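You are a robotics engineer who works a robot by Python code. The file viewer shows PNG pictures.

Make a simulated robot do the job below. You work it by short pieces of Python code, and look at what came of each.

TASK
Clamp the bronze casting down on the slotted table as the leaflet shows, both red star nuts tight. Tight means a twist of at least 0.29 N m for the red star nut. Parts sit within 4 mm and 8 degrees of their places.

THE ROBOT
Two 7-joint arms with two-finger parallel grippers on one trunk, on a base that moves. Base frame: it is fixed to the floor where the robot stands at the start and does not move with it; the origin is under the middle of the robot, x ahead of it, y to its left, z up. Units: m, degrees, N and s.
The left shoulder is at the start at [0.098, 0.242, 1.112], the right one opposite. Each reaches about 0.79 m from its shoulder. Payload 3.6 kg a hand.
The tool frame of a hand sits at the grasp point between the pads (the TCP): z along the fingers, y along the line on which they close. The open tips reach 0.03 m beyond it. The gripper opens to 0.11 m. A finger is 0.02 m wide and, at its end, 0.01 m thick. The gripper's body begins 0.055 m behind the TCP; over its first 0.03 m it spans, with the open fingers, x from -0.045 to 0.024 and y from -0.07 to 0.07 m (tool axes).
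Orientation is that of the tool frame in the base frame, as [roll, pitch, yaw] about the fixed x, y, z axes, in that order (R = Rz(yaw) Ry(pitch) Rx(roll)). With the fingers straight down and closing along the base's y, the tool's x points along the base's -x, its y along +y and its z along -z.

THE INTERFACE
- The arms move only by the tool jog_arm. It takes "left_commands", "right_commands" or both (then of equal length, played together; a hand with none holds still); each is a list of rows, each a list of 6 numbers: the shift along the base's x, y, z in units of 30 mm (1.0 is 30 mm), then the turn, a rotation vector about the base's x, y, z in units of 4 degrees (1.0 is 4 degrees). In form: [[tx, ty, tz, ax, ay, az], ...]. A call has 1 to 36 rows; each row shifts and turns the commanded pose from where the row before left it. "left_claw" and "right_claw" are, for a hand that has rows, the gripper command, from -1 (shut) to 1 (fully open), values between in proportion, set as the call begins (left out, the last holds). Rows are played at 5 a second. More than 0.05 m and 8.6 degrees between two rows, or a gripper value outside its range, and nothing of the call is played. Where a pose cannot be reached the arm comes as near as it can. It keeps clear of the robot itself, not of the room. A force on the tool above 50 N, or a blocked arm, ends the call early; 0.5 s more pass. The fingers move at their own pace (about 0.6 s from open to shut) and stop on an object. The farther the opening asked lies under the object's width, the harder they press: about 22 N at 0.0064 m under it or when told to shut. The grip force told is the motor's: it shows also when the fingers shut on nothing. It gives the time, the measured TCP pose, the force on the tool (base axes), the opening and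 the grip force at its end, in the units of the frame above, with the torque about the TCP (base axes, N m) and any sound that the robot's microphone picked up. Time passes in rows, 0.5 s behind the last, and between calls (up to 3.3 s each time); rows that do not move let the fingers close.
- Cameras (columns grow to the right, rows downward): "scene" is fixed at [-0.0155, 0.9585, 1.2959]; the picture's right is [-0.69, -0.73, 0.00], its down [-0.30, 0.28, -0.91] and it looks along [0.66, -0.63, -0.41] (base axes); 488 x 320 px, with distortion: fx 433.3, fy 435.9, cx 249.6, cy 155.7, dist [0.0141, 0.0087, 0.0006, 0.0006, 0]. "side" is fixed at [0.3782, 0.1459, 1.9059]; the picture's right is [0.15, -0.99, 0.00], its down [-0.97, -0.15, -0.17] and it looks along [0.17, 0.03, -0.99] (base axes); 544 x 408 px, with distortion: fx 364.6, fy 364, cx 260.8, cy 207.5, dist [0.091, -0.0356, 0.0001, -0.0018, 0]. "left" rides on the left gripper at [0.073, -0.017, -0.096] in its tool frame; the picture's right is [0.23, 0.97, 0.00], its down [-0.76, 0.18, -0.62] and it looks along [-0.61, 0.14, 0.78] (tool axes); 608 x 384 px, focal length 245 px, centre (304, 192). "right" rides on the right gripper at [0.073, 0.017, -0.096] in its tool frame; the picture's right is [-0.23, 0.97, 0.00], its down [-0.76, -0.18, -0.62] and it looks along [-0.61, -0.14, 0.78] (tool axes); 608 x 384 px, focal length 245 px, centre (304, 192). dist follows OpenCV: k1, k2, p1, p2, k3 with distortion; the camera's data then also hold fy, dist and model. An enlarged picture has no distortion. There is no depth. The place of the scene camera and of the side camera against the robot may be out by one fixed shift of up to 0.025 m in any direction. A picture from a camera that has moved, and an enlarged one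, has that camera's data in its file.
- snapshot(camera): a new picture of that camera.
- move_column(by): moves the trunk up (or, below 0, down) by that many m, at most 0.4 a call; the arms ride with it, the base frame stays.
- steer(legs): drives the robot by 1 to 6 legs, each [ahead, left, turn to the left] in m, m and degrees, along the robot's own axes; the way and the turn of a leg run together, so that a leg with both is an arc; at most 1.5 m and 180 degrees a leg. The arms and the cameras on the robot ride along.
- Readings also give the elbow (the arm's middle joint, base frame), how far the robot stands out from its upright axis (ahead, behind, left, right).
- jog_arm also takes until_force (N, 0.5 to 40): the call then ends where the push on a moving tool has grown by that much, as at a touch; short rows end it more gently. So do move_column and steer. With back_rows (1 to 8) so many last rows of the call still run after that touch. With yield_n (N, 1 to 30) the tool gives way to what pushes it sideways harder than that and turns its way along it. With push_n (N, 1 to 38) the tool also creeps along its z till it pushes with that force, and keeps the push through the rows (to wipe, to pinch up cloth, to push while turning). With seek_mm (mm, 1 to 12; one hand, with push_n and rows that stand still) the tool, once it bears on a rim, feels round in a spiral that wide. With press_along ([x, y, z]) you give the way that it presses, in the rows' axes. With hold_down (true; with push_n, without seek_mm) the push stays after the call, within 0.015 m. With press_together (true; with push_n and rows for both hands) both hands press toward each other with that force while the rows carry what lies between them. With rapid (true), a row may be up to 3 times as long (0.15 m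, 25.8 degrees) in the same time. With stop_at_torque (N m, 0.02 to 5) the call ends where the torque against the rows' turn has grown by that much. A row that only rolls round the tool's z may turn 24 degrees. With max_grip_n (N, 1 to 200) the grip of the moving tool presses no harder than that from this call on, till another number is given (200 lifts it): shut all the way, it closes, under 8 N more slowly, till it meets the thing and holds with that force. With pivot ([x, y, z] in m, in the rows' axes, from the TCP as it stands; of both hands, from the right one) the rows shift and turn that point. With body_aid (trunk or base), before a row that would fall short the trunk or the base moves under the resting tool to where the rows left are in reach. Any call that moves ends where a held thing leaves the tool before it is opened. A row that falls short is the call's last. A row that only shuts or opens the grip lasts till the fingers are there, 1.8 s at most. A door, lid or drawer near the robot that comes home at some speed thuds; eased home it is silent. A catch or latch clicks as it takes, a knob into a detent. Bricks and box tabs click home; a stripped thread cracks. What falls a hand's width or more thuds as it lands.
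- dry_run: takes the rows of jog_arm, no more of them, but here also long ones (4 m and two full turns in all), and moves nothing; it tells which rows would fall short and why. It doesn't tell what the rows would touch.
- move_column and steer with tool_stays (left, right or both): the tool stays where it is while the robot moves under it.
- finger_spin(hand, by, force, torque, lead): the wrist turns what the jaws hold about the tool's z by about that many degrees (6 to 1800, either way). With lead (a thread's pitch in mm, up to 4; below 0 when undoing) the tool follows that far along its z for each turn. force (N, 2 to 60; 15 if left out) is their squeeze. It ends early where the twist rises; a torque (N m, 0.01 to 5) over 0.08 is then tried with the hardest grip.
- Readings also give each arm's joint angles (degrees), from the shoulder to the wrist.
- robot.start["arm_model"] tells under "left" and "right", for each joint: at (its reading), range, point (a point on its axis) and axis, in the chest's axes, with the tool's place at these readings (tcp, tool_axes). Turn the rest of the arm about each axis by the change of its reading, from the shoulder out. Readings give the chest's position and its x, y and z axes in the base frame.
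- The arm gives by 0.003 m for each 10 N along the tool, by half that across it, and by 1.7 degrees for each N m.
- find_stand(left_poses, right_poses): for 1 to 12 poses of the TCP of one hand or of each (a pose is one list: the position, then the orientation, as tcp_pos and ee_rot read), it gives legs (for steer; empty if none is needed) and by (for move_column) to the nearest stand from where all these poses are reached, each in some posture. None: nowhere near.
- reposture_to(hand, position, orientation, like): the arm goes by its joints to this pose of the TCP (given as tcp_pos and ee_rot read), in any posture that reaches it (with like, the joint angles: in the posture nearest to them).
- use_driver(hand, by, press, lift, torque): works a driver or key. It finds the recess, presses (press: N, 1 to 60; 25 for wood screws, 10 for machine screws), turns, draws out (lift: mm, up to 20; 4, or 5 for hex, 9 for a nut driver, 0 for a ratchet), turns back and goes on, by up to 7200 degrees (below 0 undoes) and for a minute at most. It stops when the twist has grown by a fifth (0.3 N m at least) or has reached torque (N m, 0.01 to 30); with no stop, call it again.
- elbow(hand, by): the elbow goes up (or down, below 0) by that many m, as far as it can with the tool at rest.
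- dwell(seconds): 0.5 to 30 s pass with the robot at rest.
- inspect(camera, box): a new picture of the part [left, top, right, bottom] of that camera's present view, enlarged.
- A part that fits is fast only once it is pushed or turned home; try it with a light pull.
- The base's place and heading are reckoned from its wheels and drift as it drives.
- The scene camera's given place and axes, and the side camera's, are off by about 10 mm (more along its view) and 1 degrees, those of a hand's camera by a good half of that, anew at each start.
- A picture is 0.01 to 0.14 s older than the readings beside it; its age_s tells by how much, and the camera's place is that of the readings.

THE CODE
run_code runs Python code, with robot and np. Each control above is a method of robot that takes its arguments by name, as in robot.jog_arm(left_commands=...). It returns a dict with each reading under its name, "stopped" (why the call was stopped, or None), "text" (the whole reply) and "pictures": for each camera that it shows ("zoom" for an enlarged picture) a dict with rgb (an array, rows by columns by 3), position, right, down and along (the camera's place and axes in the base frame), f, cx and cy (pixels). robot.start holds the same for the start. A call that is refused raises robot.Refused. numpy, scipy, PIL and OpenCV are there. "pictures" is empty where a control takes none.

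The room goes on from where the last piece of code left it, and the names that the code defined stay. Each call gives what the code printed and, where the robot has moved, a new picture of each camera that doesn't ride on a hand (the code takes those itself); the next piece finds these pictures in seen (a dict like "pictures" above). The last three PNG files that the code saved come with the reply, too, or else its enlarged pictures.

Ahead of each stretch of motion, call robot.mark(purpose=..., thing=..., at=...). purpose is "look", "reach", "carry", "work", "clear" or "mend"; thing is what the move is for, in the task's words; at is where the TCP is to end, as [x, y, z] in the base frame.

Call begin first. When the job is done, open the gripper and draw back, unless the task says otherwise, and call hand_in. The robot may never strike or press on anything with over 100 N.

Request:
begin()

```text
The code runs in /workdir/runs/start0.
time: 0.0
left_tcp_pos: [0.4515, 0.1633, 1.1355]
left_ee_rot: [-179.9, 0.0, -179.9]
left_ft_force: [0.5, -1.5, 0.7]
left_wrist_torque: [0.02, 0.01, 0.0]
left_finger_gap: 0.1099
left_grasp_force: 0.1
left_joint angles: [140.6, 37.9, -99.0, 103.0, 163.7, -120.8, 106.4]
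left_elbow: [0.3089, 0.411, 1.2725]
right_tcp_pos: [0.4419, -0.1629, 1.1203]
right_ee_rot: [180.0, 0.0, -180.0]
right_ft_force: [0.1, 0.2, 0.5]
right_wrist_torque: [-0.03, 0.0, -0.01]
right_finger_gap: 0.1098
right_grasp_force: 0.1
right_joint angles: [133.0, 39.6, -90.5, 107.0, -106.0, 125.8, -154.3]
right_elbow: [0.3207, -0.4204, 1.2434]
trunk travel left (down, up): [-0.229, 0.534]
robot x, y, heading: [-0.0023, -0.0026, -0.4]
stands out: [0.507, 0.27, 0.478, 0.479]
chest position: [0.0791, 0.0005, 1.1161]
chest axes: [[0.9758, 0.0, -0.2188], [0.0, 1.0, 0.0], [0.2188, 0.0, 0.9758]]
at 0 s; pictures: scene, side
```

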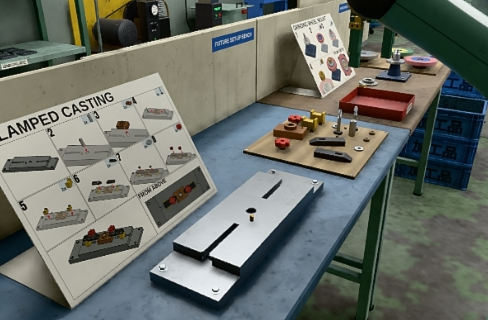

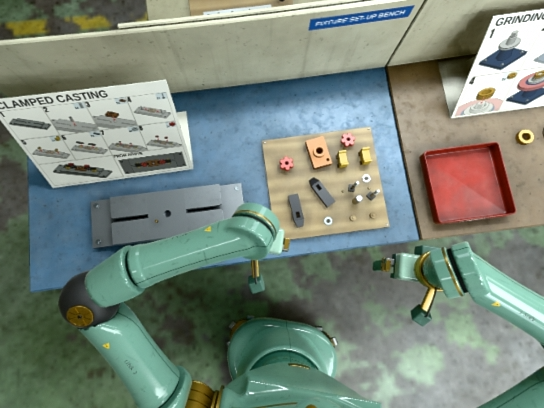

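```python
from PIL import Image
import cv2
def save(p,name,scale=1):
    im=Image.fromarray(p['rgb'] if isinstance(p,dict) else p)
    if scale!=1: im=im.resize((int(im.width*scale),int(im.height*scale)),Image.LANCZOS)
    im.save(name)
r=robot.inspect(camera='scene',box=[0,65,225,315])
print(r['text'])
z=r['pictures']['zoom']
print({k:v for k,v in z.items() if k!='rgb'}, z['rgb'].shape)
save(z,'a.png')
r=robot.inspect(camera='side',box=[255,115,400,245])
z=r['pictures']['zoom']
print({k:v for k,v in z.items() if k!='rgb'}, z['rgb'].shape)
save(z,'b.png')
r=robot.inspect(camera='scene',box=[235,95,395,185])
z=r['pictures']['zoom']
save(z,'c.png')
print(robot.start.keys())
```

```text
1.29 times; it has an f, cx and cy of its own
{'position': array([-0.0155,  0.9585,  1.2959]), 'right': array([-0.6875, -0.7262,  0.    ]), 'down': array([-0.2985,  0.2826, -0.9116]), 'along': array([ 0.662 , -0.6267, -0.4111]), 'f': 560.8, 'cx': 322.6, 'cy': 116.5, 'age_s': 0.055} (321, 488, 3)
{'position': array([0.3782, 0.1459, 1.9059]), 'right': array([ 0.1537, -0.9881,  0.    ]), 'down': array([-0.9737, -0.1514, -0.1704]), 'along': array([ 0.1684,  0.0262, -0.9854]), 'f': 1151.4, 'cx': 63.7, 'cy': 290.9, 'age_s': 0.056} (410, 544, 3)
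dict_keys(['stopped', 'text', 'time', 'left_tcp_pos', 'left_ee_rot', 'left_ft_force', 'left_wrist_torque', 'left_finger_gap', 'left_grasp_force', 'left_joint angles', 'left_elbow', 'right_tcp_pos', 'right_ee_rot', 'right_ft_force', 'right_wrist_torque', 'right_finger_gap', 'right_grasp_force', 'right_joint angles', 'right_elbow', 'trunk travel left (down, up)', 'robot x, y, heading', 'stands out', 'chest position', 'chest axes', 'pictures', 'arm_model'])
at 0 s; pictures: a.png, b.png, c.png
```

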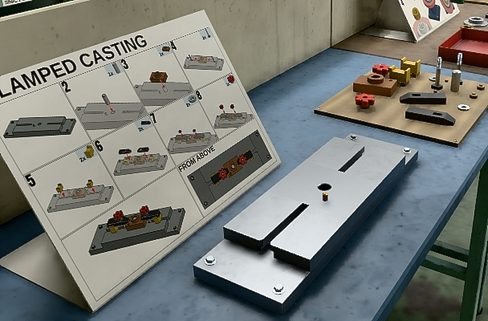

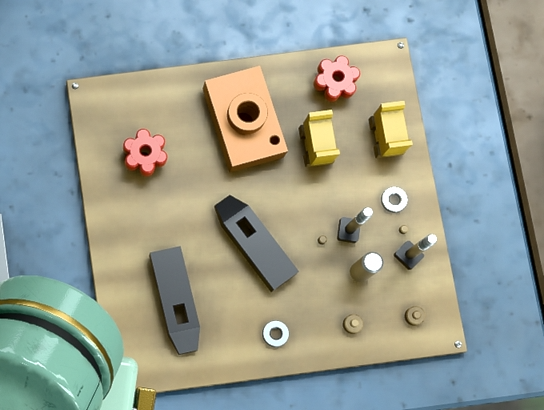

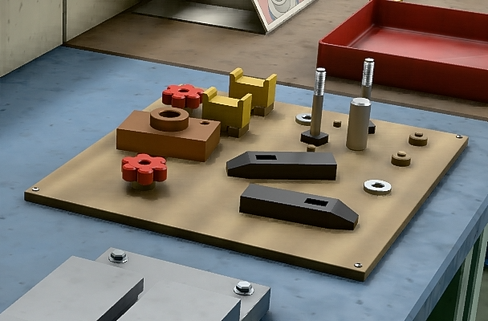

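```python
def zoom(cam,box):
    return robot.inspect(camera=cam,box=box)['pictures']['zoom']
def mosaic(ims,nc):
    h=max(i.shape[0] for i in ims); w=max(i.shape[1] for i in ims)
    nr=(len(ims)+nc-1)//nc
    M=np.zeros((nr*h,nc*w,3),np.uint8)
    for k,i in enumerate(ims):
        M[(k//nc)*h:(k//nc)*h+i.shape[0],(k%nc)*w:(k%nc)*w+i.shape[1]]=i
    return M
def bx(cx,cy,w=80,h=53): return [cx-w/2,cy-h/2,cx+w/2,cy+h/2]
ims=[zoom('scene',bx(*c))['rgb'] for c in [(40,155),(80,140),(122,125),(155,110)]]
save(mosaic(ims,2),'a.png',1.5)
ims=[zoom('scene',bx(*c))['rgb'] for c in [(58,208),(105,185),(145,165),(178,150)]]
save(mosaic(ims,2),'b.png',1.5)
ims=[zoom('scene',bx(*c))['rgb'] for c in [(105,243),(178,197)]]
save(mosaic(ims,1),'c.png',2)
```

```text
at 0 s; pictures: a.png, b.png, c.png
```

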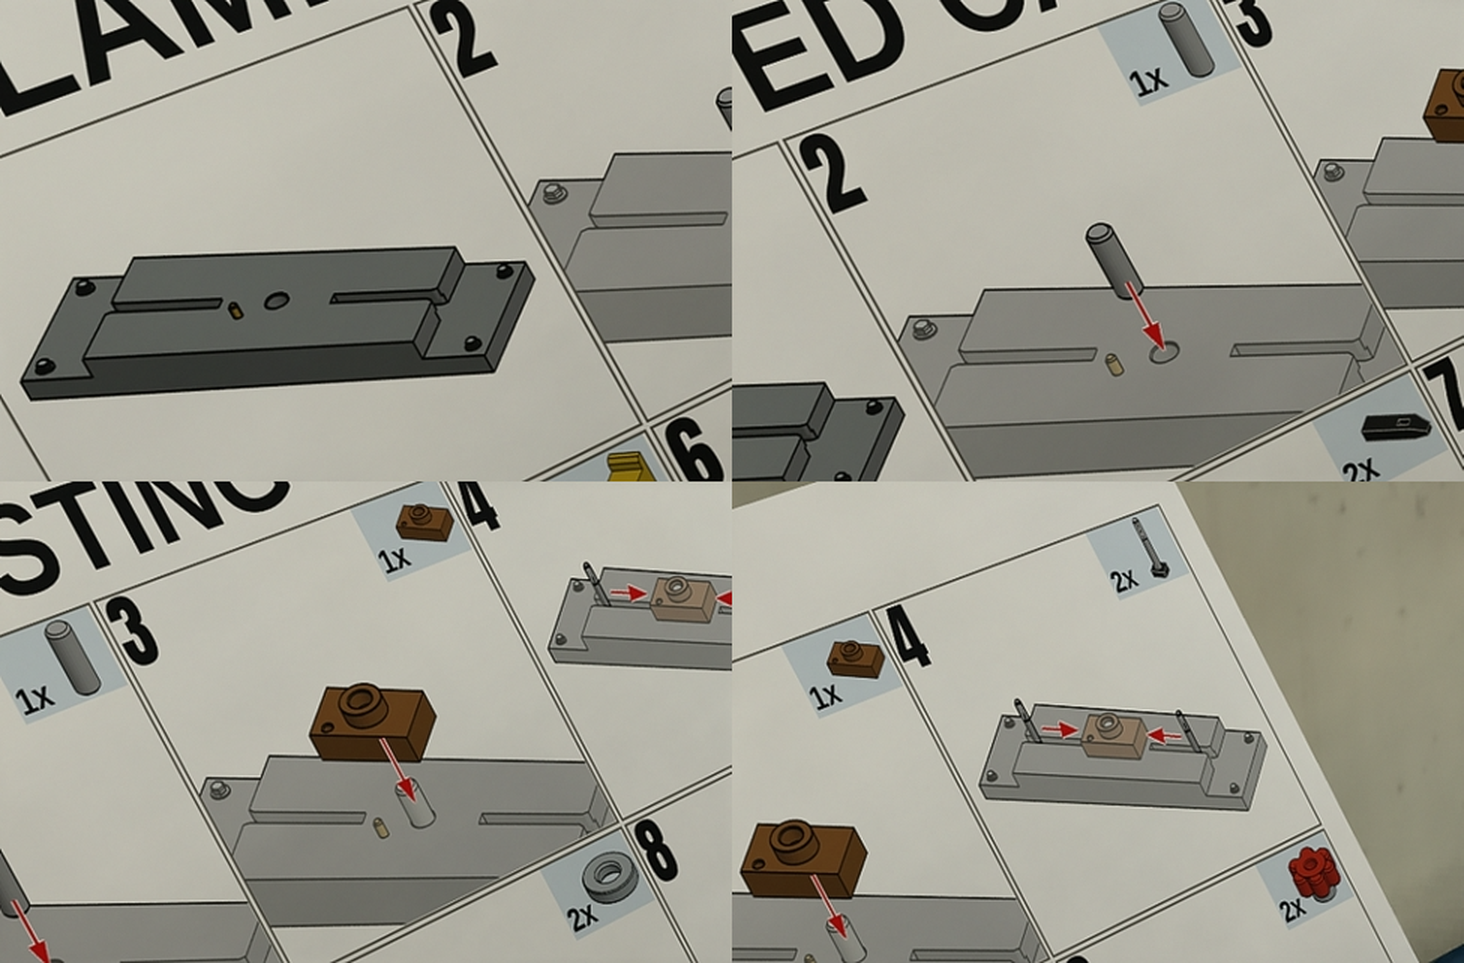

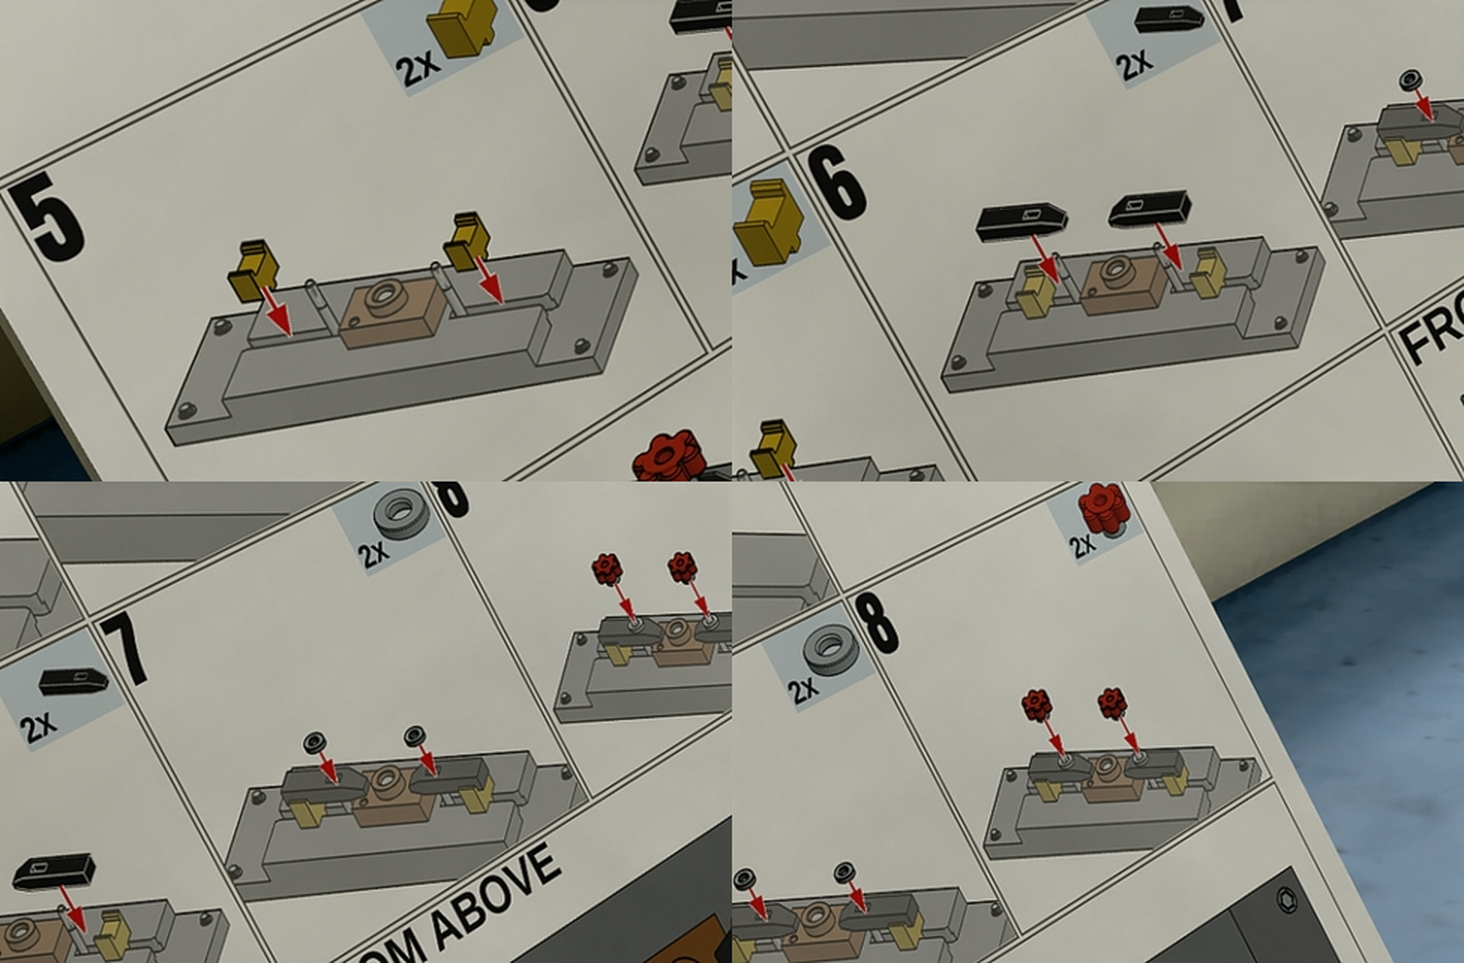

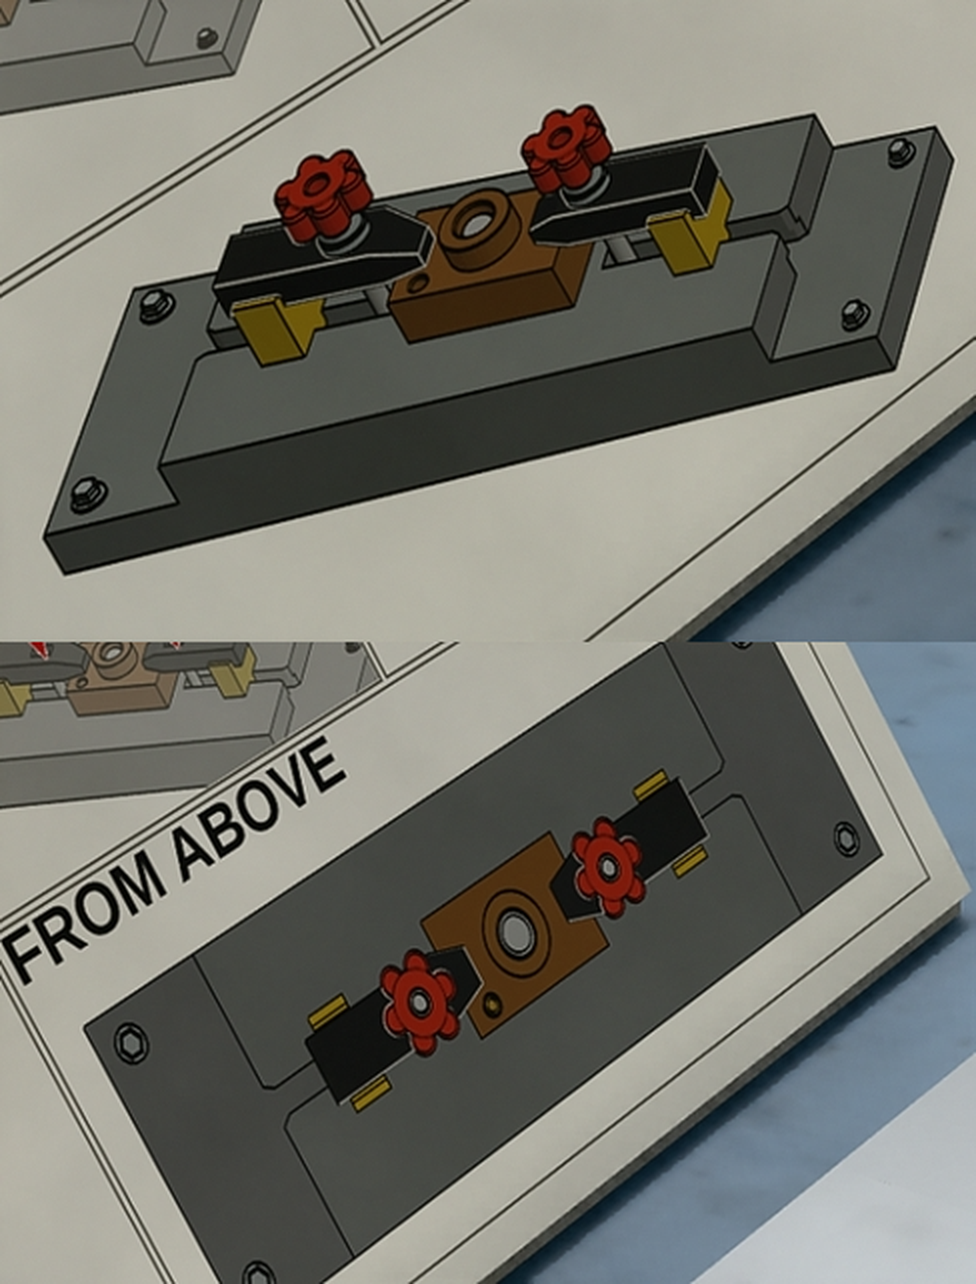

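```python
L=robot.snapshot(camera='left')['pictures']['left']
Rr=robot.snapshot(camera='right')['pictures']['right']
print({k:v for k,v in L.items() if k!='rgb'})
print({k:v for k,v in Rr.items() if k!='rgb'})
save(mosaic([L['rgb'],Rr['rgb']],1),'a.png',1.7)
s1=zoom('side',bx(128,215,90,68)); s2=zoom('side',bx(205,208,90,68))
save(mosaic([s1['rgb'],s2['rgb']],2),'b.png',1.5)
c1=zoom('scene',bx(195,265,100,66)); c2=zoom('scene',bx(285,190,82,54)); c3=zoom('scene',bx(245,222,82,54)); c4=zoom('side',bx(152,162,90,68))
save(mosaic([c1['rgb'],c2['rgb'],c3['rgb'],c4['rgb']],2),'c.png',1.5)
print(robot.start['arm_model'])
```

```text
{'position': array([0.3792, 0.1483, 1.2298]), 'right': array([-0.2292,  0.9734, -0.0021]), 'down': array([0.7609, 0.1805, 0.6231]), 'along': array([ 0.607 ,  0.1412, -0.7821]), 'f': 245.4, 'cx': 304.0, 'cy': 192.0, 'age_s': 0.043}
{'position': array([ 0.3699, -0.146 ,  1.2171]), 'right': array([ 2.266e-01,  9.740e-01, -6.000e-04]), 'down': array([ 0.762, -0.177,  0.623]), 'along': array([ 0.6067, -0.1417, -0.7823]), 'f': 245.4, 'cx': 304.0, 'cy': 192.0, 'age_s': 0.027}
{'left': {'at': [140.58, 37.92, -98.97, 103.03, 163.67, -120.84, 106.4], 'range': [[-66.0, 170.0], [-23.0, 147.0], [-147.0, 147.0], [2.0, 144.0], [-164.0, 164.0], [-164.0, 164.0], [-172.0, 172.0]], 'point': [[0.0193, 0.1737, 0.0002], [0.0193, 0.2417, 0.0002], [0.0661, 0.2992, 0.0572], [0.1902, 0.4107, 0.2012], [0.2428, 0.3403, 0.2415], [0.3171, 0.1645, 0.2852], [0.3292, 0.1645, 0.2316]], 'axis': [[0.0, -1.0, 0.0], [-0.7729, 0.0, 0.6345], [-0.5006, -0.6145, -0.6098], [0.7027, 0.123, -0.7008], [-0.3798, 0.8977, -0.2232], [-0.9204, 0.2438, 0.3057], [-0.2193, 0.0003, 0.9757]], 'slides': [False, False, False, False, False, False, False], 'tcp': [0.3588, 0.1644, 0.0999], 'tool_axes': [[-0.9757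, -0.001, -0.2193], [-0.0009, 1.0, -0.0005], [0.2193, -0.0003, -0.9757]]}, 'right': {'at': [133.05, 39.62, -90.46, 106.98, -106.04, 125.8, -154.34], 'range': [[-66.0, 170.0], [-23.0, 147.0], [-147.0, 147.0], [2.0, 144.0], [-164.0, 164.0], [-164.0, 164.0], [-172.0, 172.0]], 'point': [[0.0193, -0.1737, 0.0002], [0.0193, -0.2417, 0.0002], [0.0719, -0.3014, 0.0494], [0.2086, -0.4182, 0.1768], [0.2547, -0.3444, 0.2189], [0.3107, -0.1636, 0.2692], [0.3228, -0.1636, 0.2156]], 'axis': [[0.0, -1.0, 0.0], [0.683, 0.0, -0.7304], [0.5626, -0.6376, 0.5262], [-0.6792, 0.0062, 0.7339], [0.2864, 0.923, 0.2572], [-0.2566, 0.7804, -0.5702], [0.2187, -0.0001, -0.9758]], 'slides': [False, False, False, False, False, False, False], 'tcp': [0.3523, -0.1636, 0.0838], 'tool_axes': [[-0.9758, -0.0002, -0.2187], [-0.0002, 1.0, -0.0001], [0.2187, -0.0001, -0.9758]]}}
at 0 s; pictures: a.png, b.png, c.png
```

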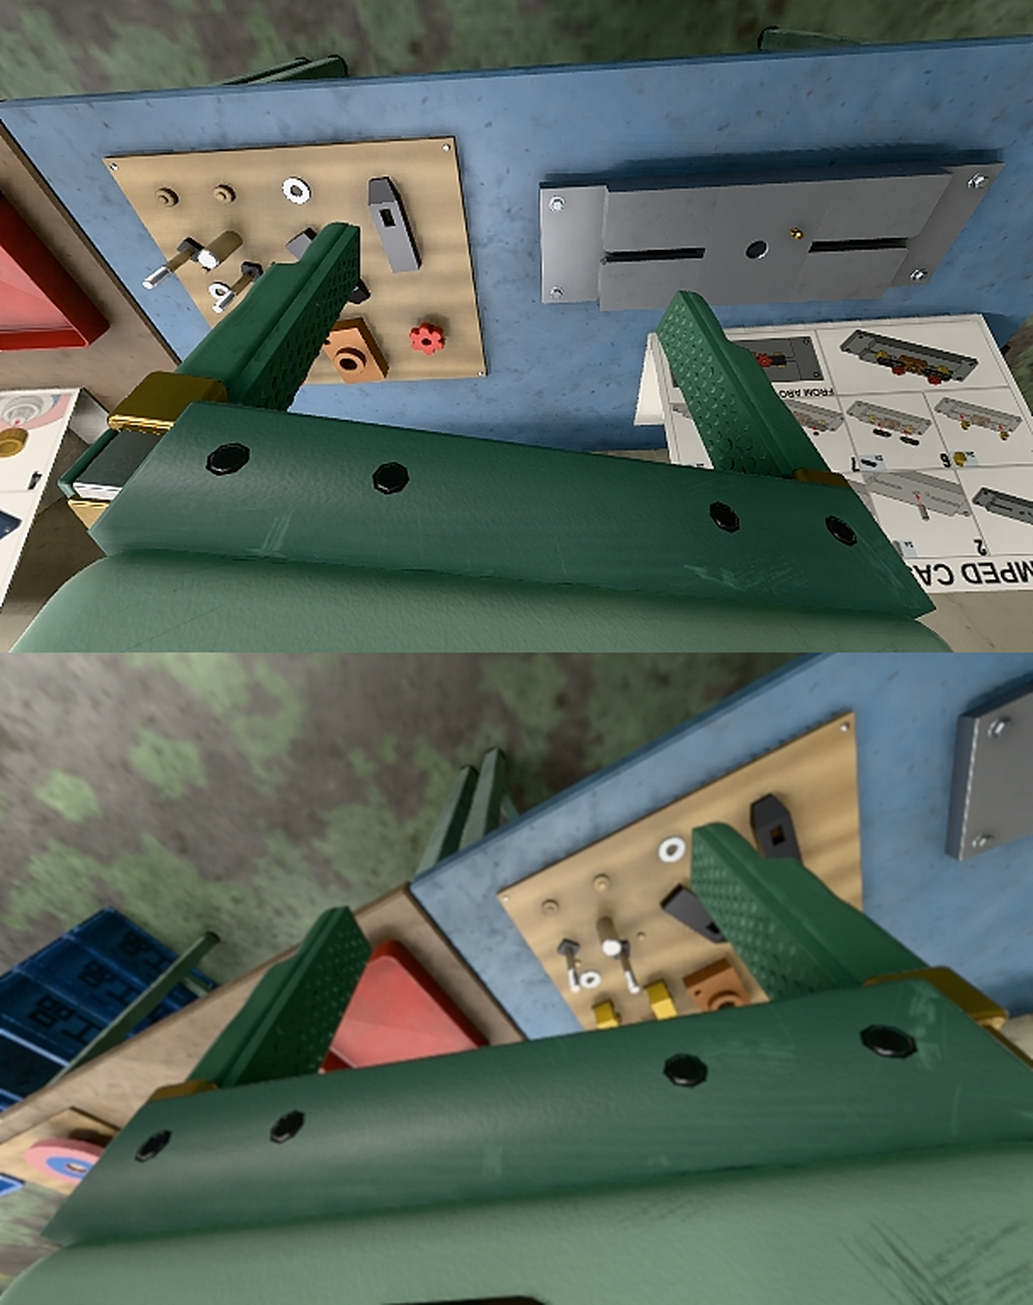

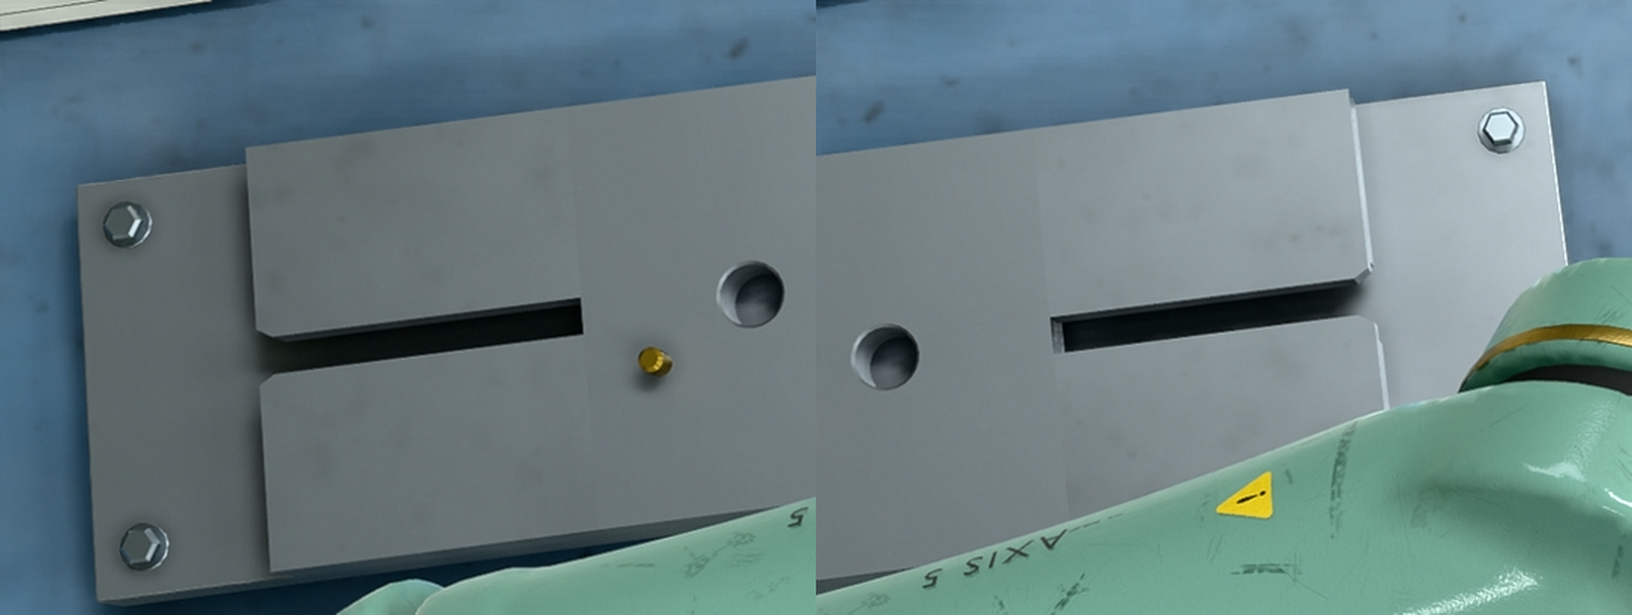

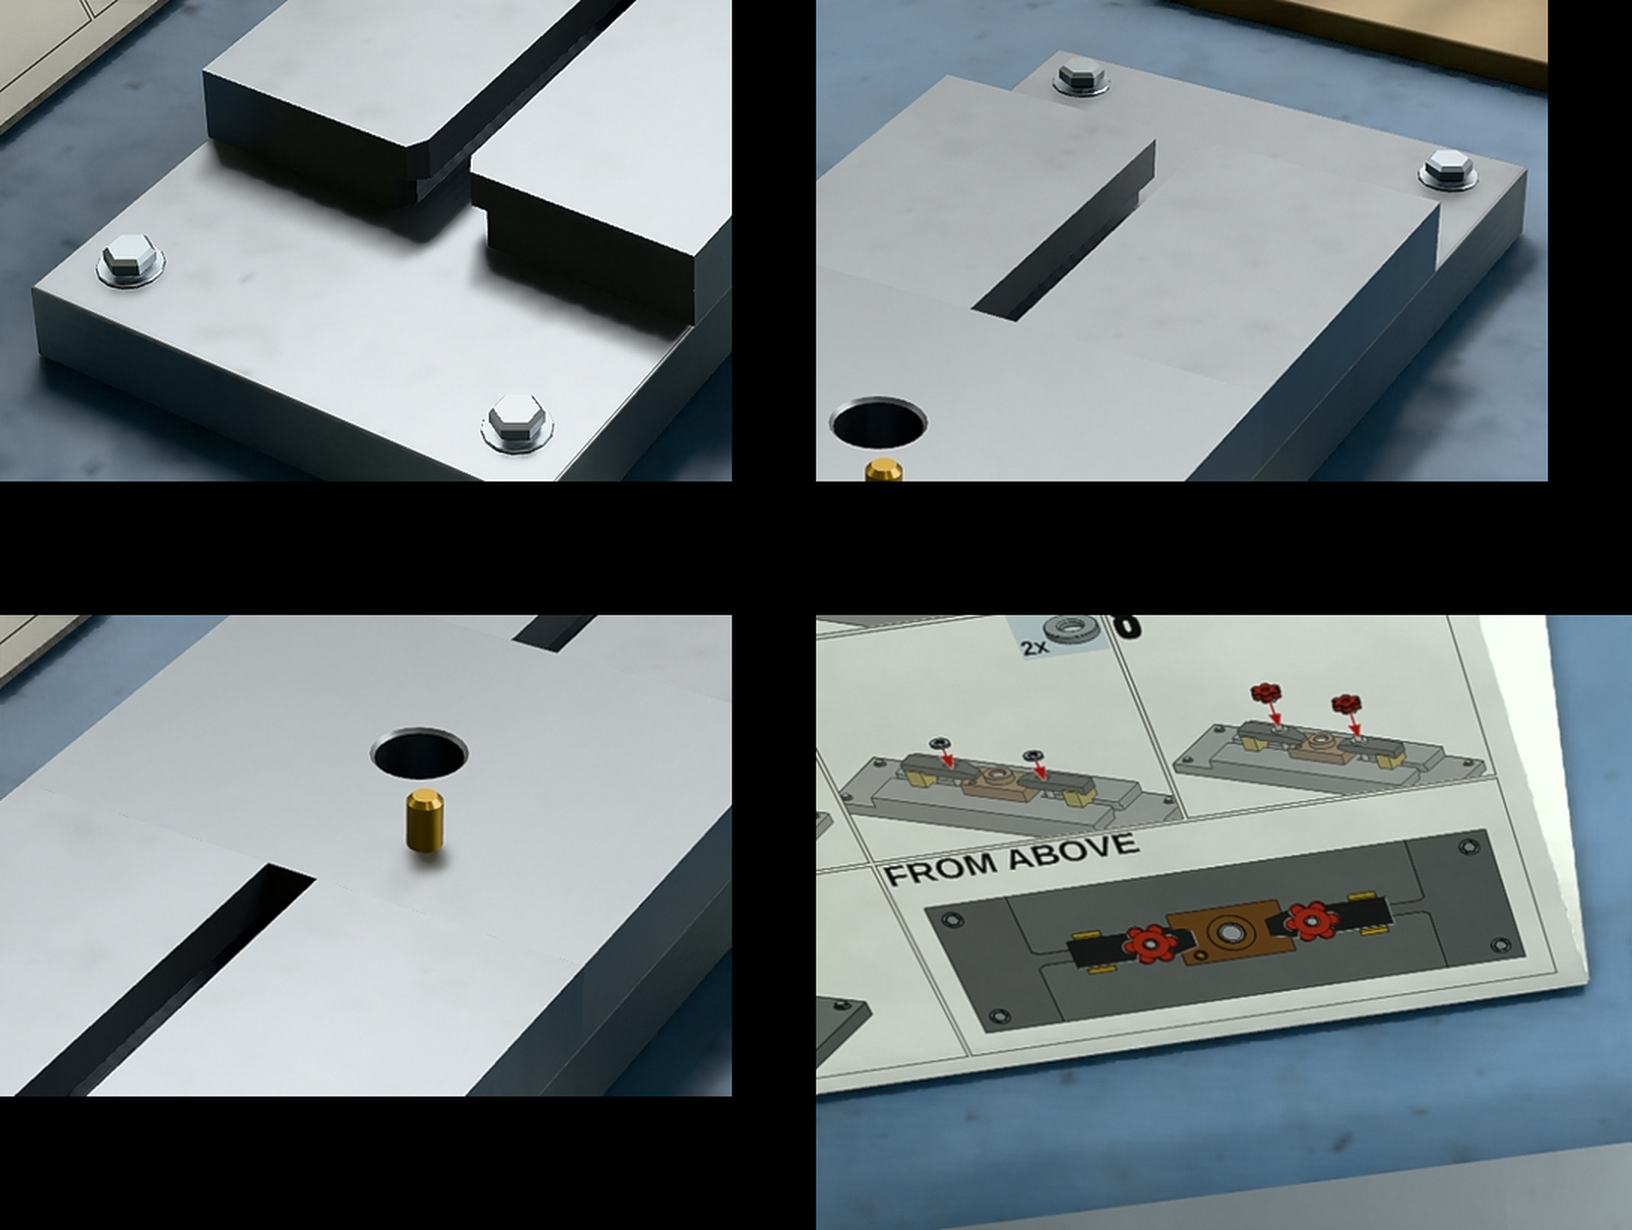

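```python
P={}
P['side_tl']=s1;P['side_tr']=s2;P['sc_tl']=c1;P['sc_tr']=c2;P['sc_tm']=c3;P['L0']=L;P['R0']=Rr
P['sc_p1']=zoom('scene',bx(295,130,82,54)); P['sc_p2']=zoom('scene',bx(350,135,82,54)); P['sc_p3']=zoom('scene',bx(335,155,82,54)); P['sc_p4']=zoom('scene',bx(275,150,82,54))
save(mosaic([P[k]['rgb'] for k in ['sc_p1','sc_p2','sc_p4','sc_p3']],2),'a.png',2)
P['sd_p1']=zoom('side',bx(300,160,90,68));P['sd_p2']=zoom('side',bx(348,155,90,68));P['sd_p3']=zoom('side',bx(305,207,90,68));P['sd_p4']=zoom('side',bx(352,200,90,68))
save(mosaic([P[k]['rgb'] for k in ['sd_p1','sd_p2','sd_p3','sd_p4']],2),'b.png',1.75)
for k in P: print(k,P[k]['f'],P[k]['cx'],P[k]['cy'],P[k]['rgb'].shape)
```

```text
side_tl 2207.8 1062.7 159.7 (410, 544, 3)
side_tr 2194.7 605.3 201.5 (410, 544, 3)
sc_tl 2116.9 510.4 -369.2 (321, 488, 3)
sc_tr 2581.0 33.1 -42.6 (321, 488, 3)
sc_tm 2578.4 271.2 -231.4 (321, 488, 3)
L0 245.4 304.0 192.0 (384, 608, 3)
R0 245.4 304.0 192.0 (384, 608, 3)
sc_p1 2581.0 -26.5 312.6 (321, 488, 3)
sc_p2 2586.2 -354.5 283.3 (321, 488, 3)
sc_p3 2583.6 -264.6 164.6 (321, 488, 3)
sc_p4 2581.0 92.7 194.1 (321, 488, 3)
sd_p1 2202.6 36.1 490.6 (410, 544, 3)
sd_p2 2202.6 -250.6 520.5 (410, 544, 3)
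sd_p3 2194.7 6.9 207.9 (410, 544, 3)
sd_p4 2194.7 -272.8 249.7 (410, 544, 3)
at 0 s; pictures: a.png, b.png
```

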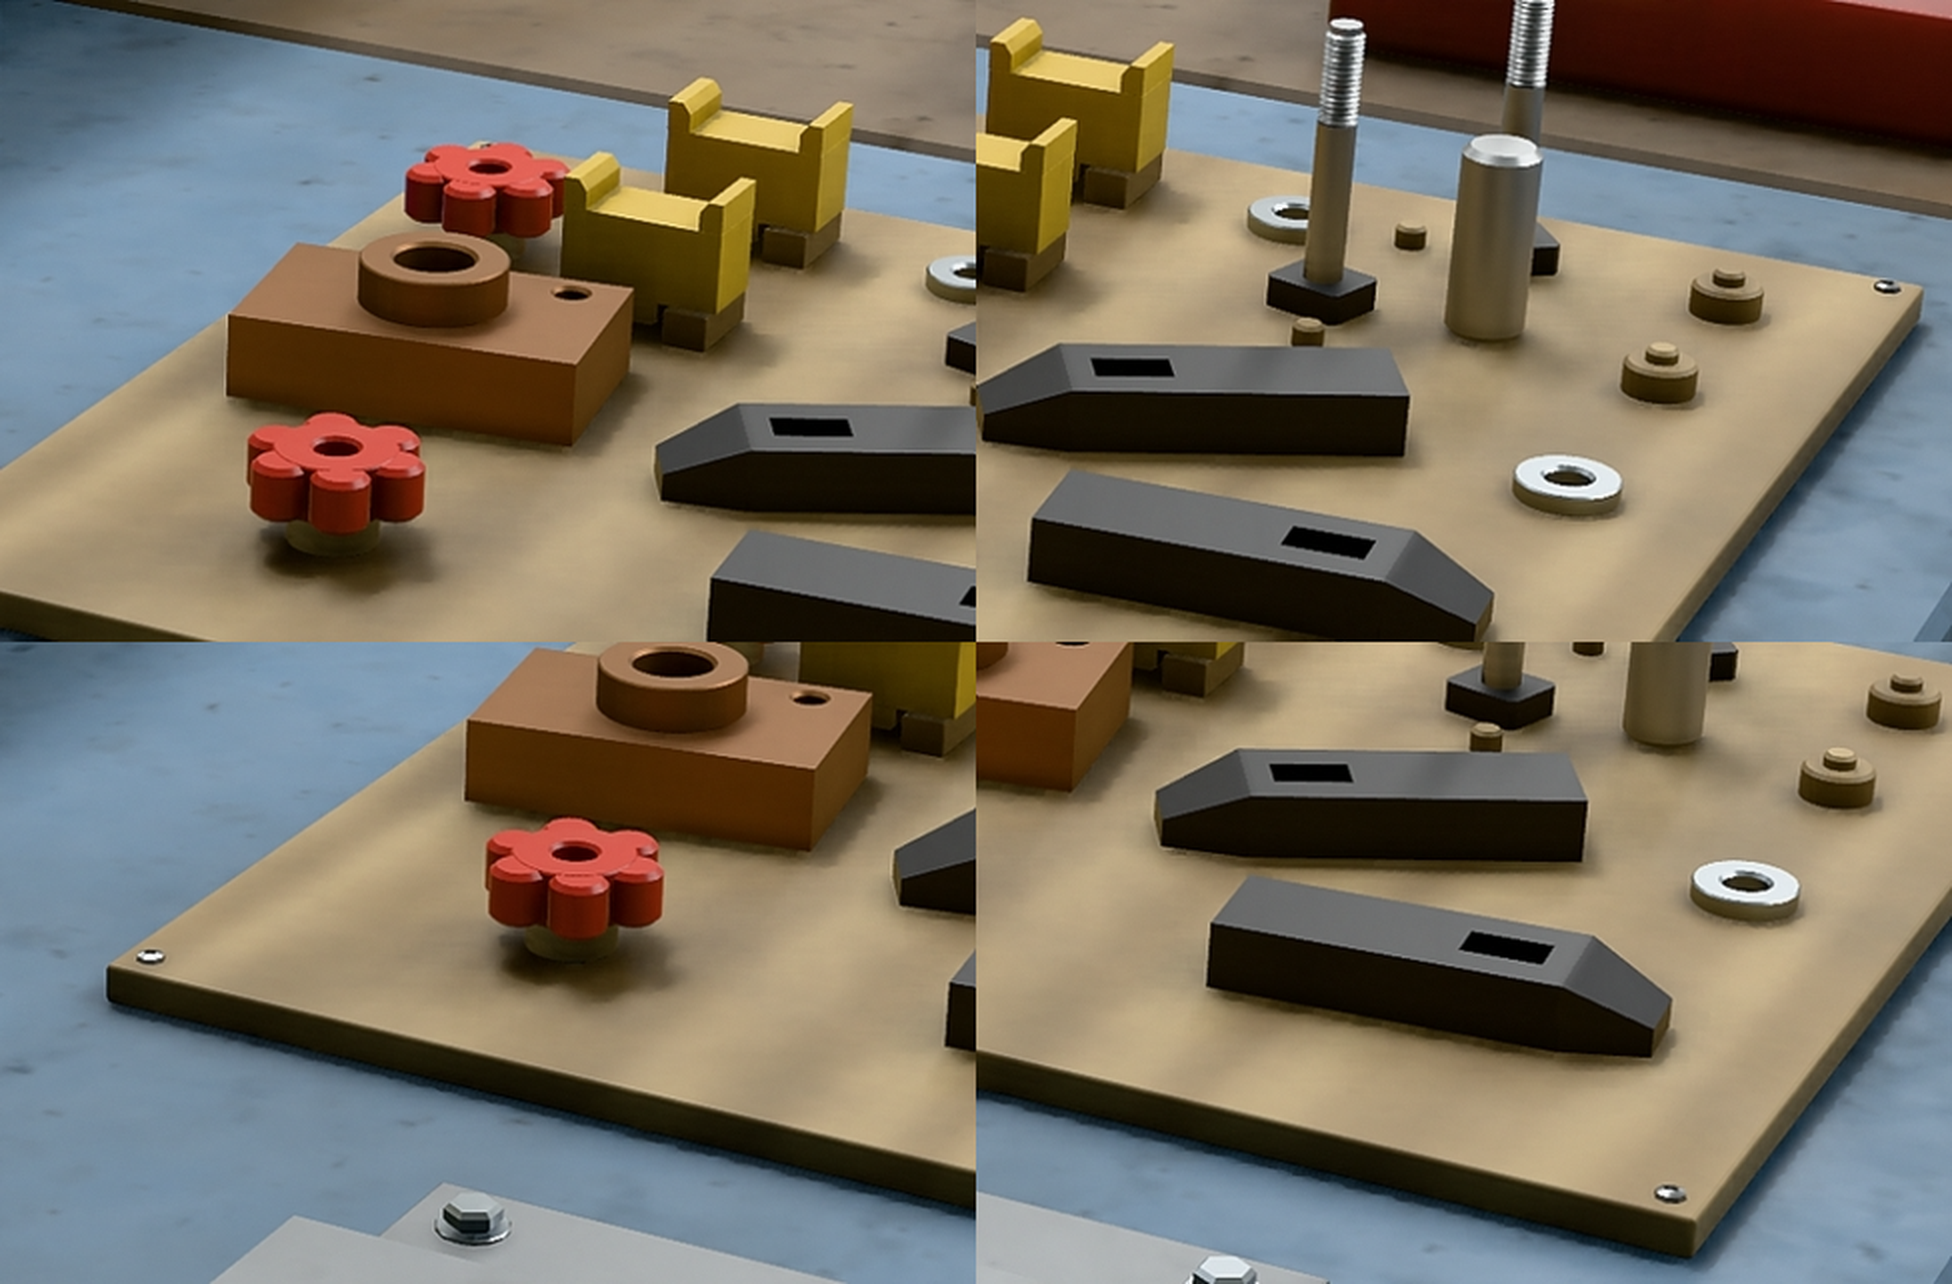

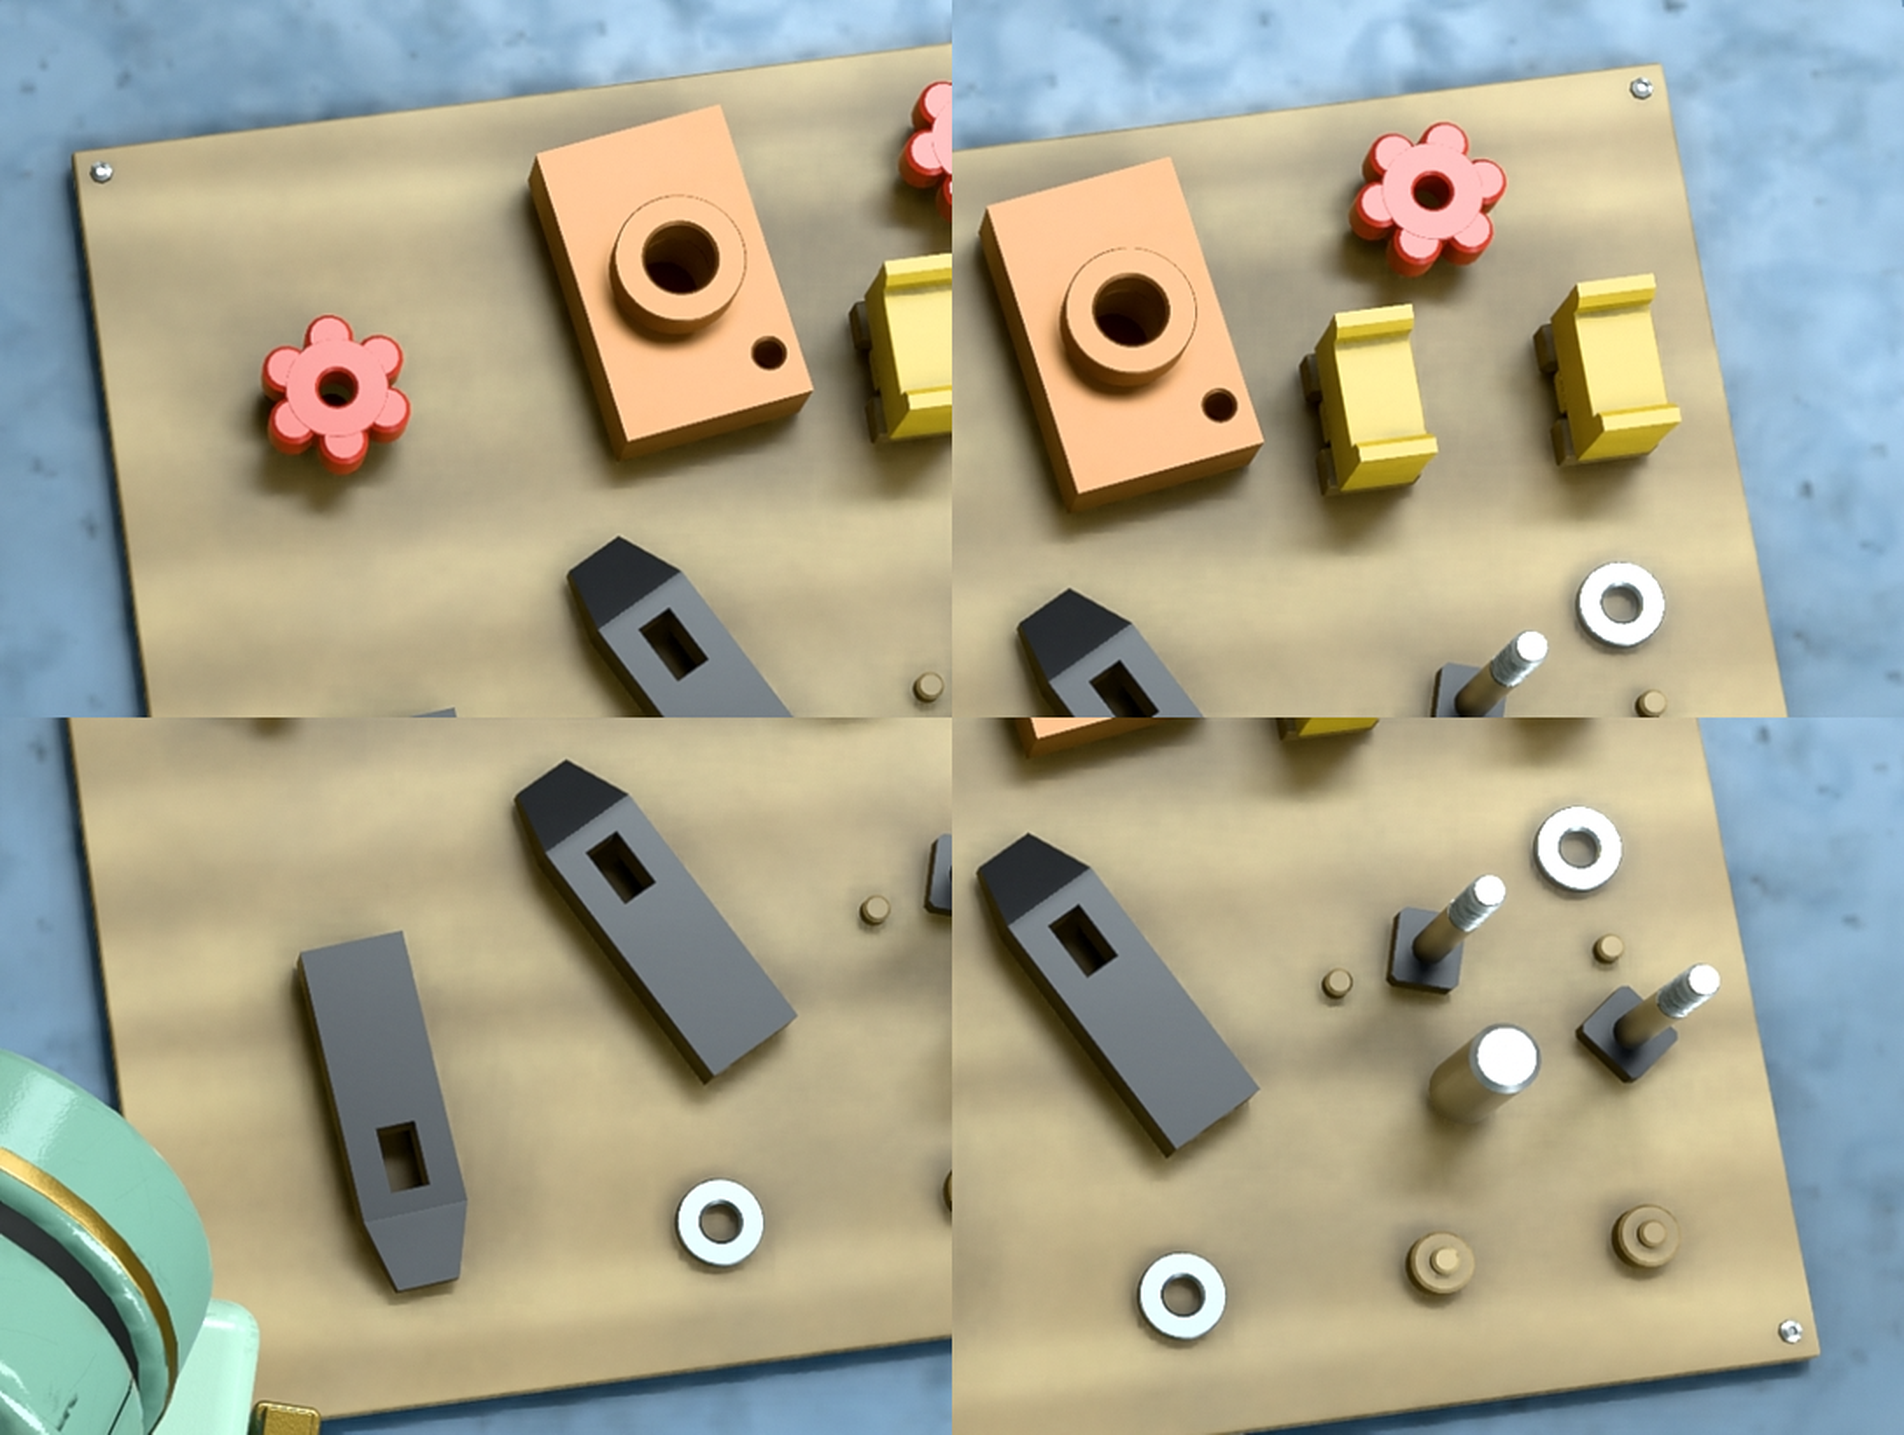

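```python
def hb(cx,cy,w=150): return bx(cx,cy,w,w*384/608)
P['L_a']=zoom('left',hb(125,125));P['L_b']=zoom('left',hb(225,120));P['L_c']=zoom('left',hb(235,195));P['L_d']=zoom('left',hb(375,145));P['L_e']=zoom('left',hb(512,137,165));P['L_f']=zoom('left',hb(125,165,110))
save(mosaic([P[k]['rgb'] for k in ['L_a','L_b','L_c','L_f']],2),'a.png',1.5)
save(mosaic([P[k]['rgb'] for k in ['L_d','L_e']],1),'b.png',2)
P['R_a']=zoom('right',hb(355,165,170));P['R_b']=zoom('right',hb(450,80,170));P['R_c']=zoom('right',hb(535,75,145))
save(mosaic([P[k]['rgb'] for k in ['R_a','R_b','R_c']],2),'c.png',1.5)
for k in P: print(k,P[k]['f'],P[k]['cx'],P[k]['cy'],P[k]['position'],P[k]['along'])
```

```text
side_tl 2207.8 1062.7 159.7 [0.3782 0.1459 1.9059] [ 0.1684  0.0262 -0.9854]
side_tr 2194.7 605.3 201.5 [0.3782 0.1459 1.9059] [ 0.1684  0.0262 -0.9854]
sc_tl 2116.9 510.4 -369.2 [-0.0155  0.9585  1.2959] [ 0.662  -0.6267 -0.4111]
sc_tr 2581.0 33.1 -42.6 [-0.0155  0.9585  1.2959] [ 0.662  -0.6267 -0.4111]
sc_tm 2578.4 271.2 -231.4 [-0.0155  0.9585  1.2959] [ 0.662  -0.6267 -0.4111]
L0 245.4 304.0 192.0 [0.3792 0.1483 1.2298] [ 0.607   0.1412 -0.7821]
R0 245.4 304.0 192.0 [ 0.3699 -0.146   1.2171] [ 0.6067 -0.1417 -0.7823]
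sc_p1 2581.0 -26.5 312.6 [-0.0155  0.9585  1.2959] [ 0.662  -0.6267 -0.4111]
sc_p2 2586.2 -354.5 283.3 [-0.0155  0.9585  1.2959] [ 0.662  -0.6267 -0.4111]
sc_p3 2583.6 -264.6 164.6 [-0.0155  0.9585  1.2959] [ 0.662  -0.6267 -0.4111]
sc_p4 2581.0 92.7 194.1 [-0.0155  0.9585  1.2959] [ 0.662  -0.6267 -0.4111]
sd_p1 2202.6 36.1 490.6 [0.3782 0.1459 1.9059] [ 0.1684  0.0262 -0.9854]
sd_p2 2202.6 -250.6 520.5 [0.3782 0.1459 1.9059] [ 0.1684  0.0262 -0.9854]
sd_p3 2194.7 6.9 207.9 [0.3782 0.1459 1.9059] [ 0.1684  0.0262 -0.9854]
sd_p4 2194.7 -272.8 249.7 [0.3782 0.1459 1.9059] [ 0.1684  0.0262 -0.9854]
L_a 994.1 1029.1 463.4 [0.3792 0.1483 1.2298] [ 0.607   0.1412 -0.7821]
L_b 994.1 624.0 483.6 [0.3792 0.1483 1.2298] [ 0.607   0.1412 -0.7821]
L_c 994.1 583.5 179.8 [0.3792 0.1483 1.2298] [ 0.607   0.1412 -0.7821]
L_d 994.1 16.4 382.4 [0.3792 0.1483 1.2298] [ 0.607   0.1412 -0.7821]
L_e 904.3 -462.4 394.7 [0.3792 0.1483 1.2298] [ 0.607   0.1412 -0.7821]
L_f 1356.4 1293.4 341.2 [0.3792 0.1483 1.2298] [ 0.607   0.1412 -0.7821]
R_a 877.4 121.7 288.5 [ 0.3699 -0.146   1.2171] [ 0.6067 -0.1417 -0.7823]
R_b 877.4 -218.0 592.4 [ 0.3699 -0.146   1.2171] [ 0.6067 -0.1417 -0.7823]
R_c 1028.8 -664.4 682.5 [ 0.3699 -0.146   1.2171] [ 0.6067 -0.1417 -0.7823]
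at 0 s; pictures: a.png, b.png, c.png
```

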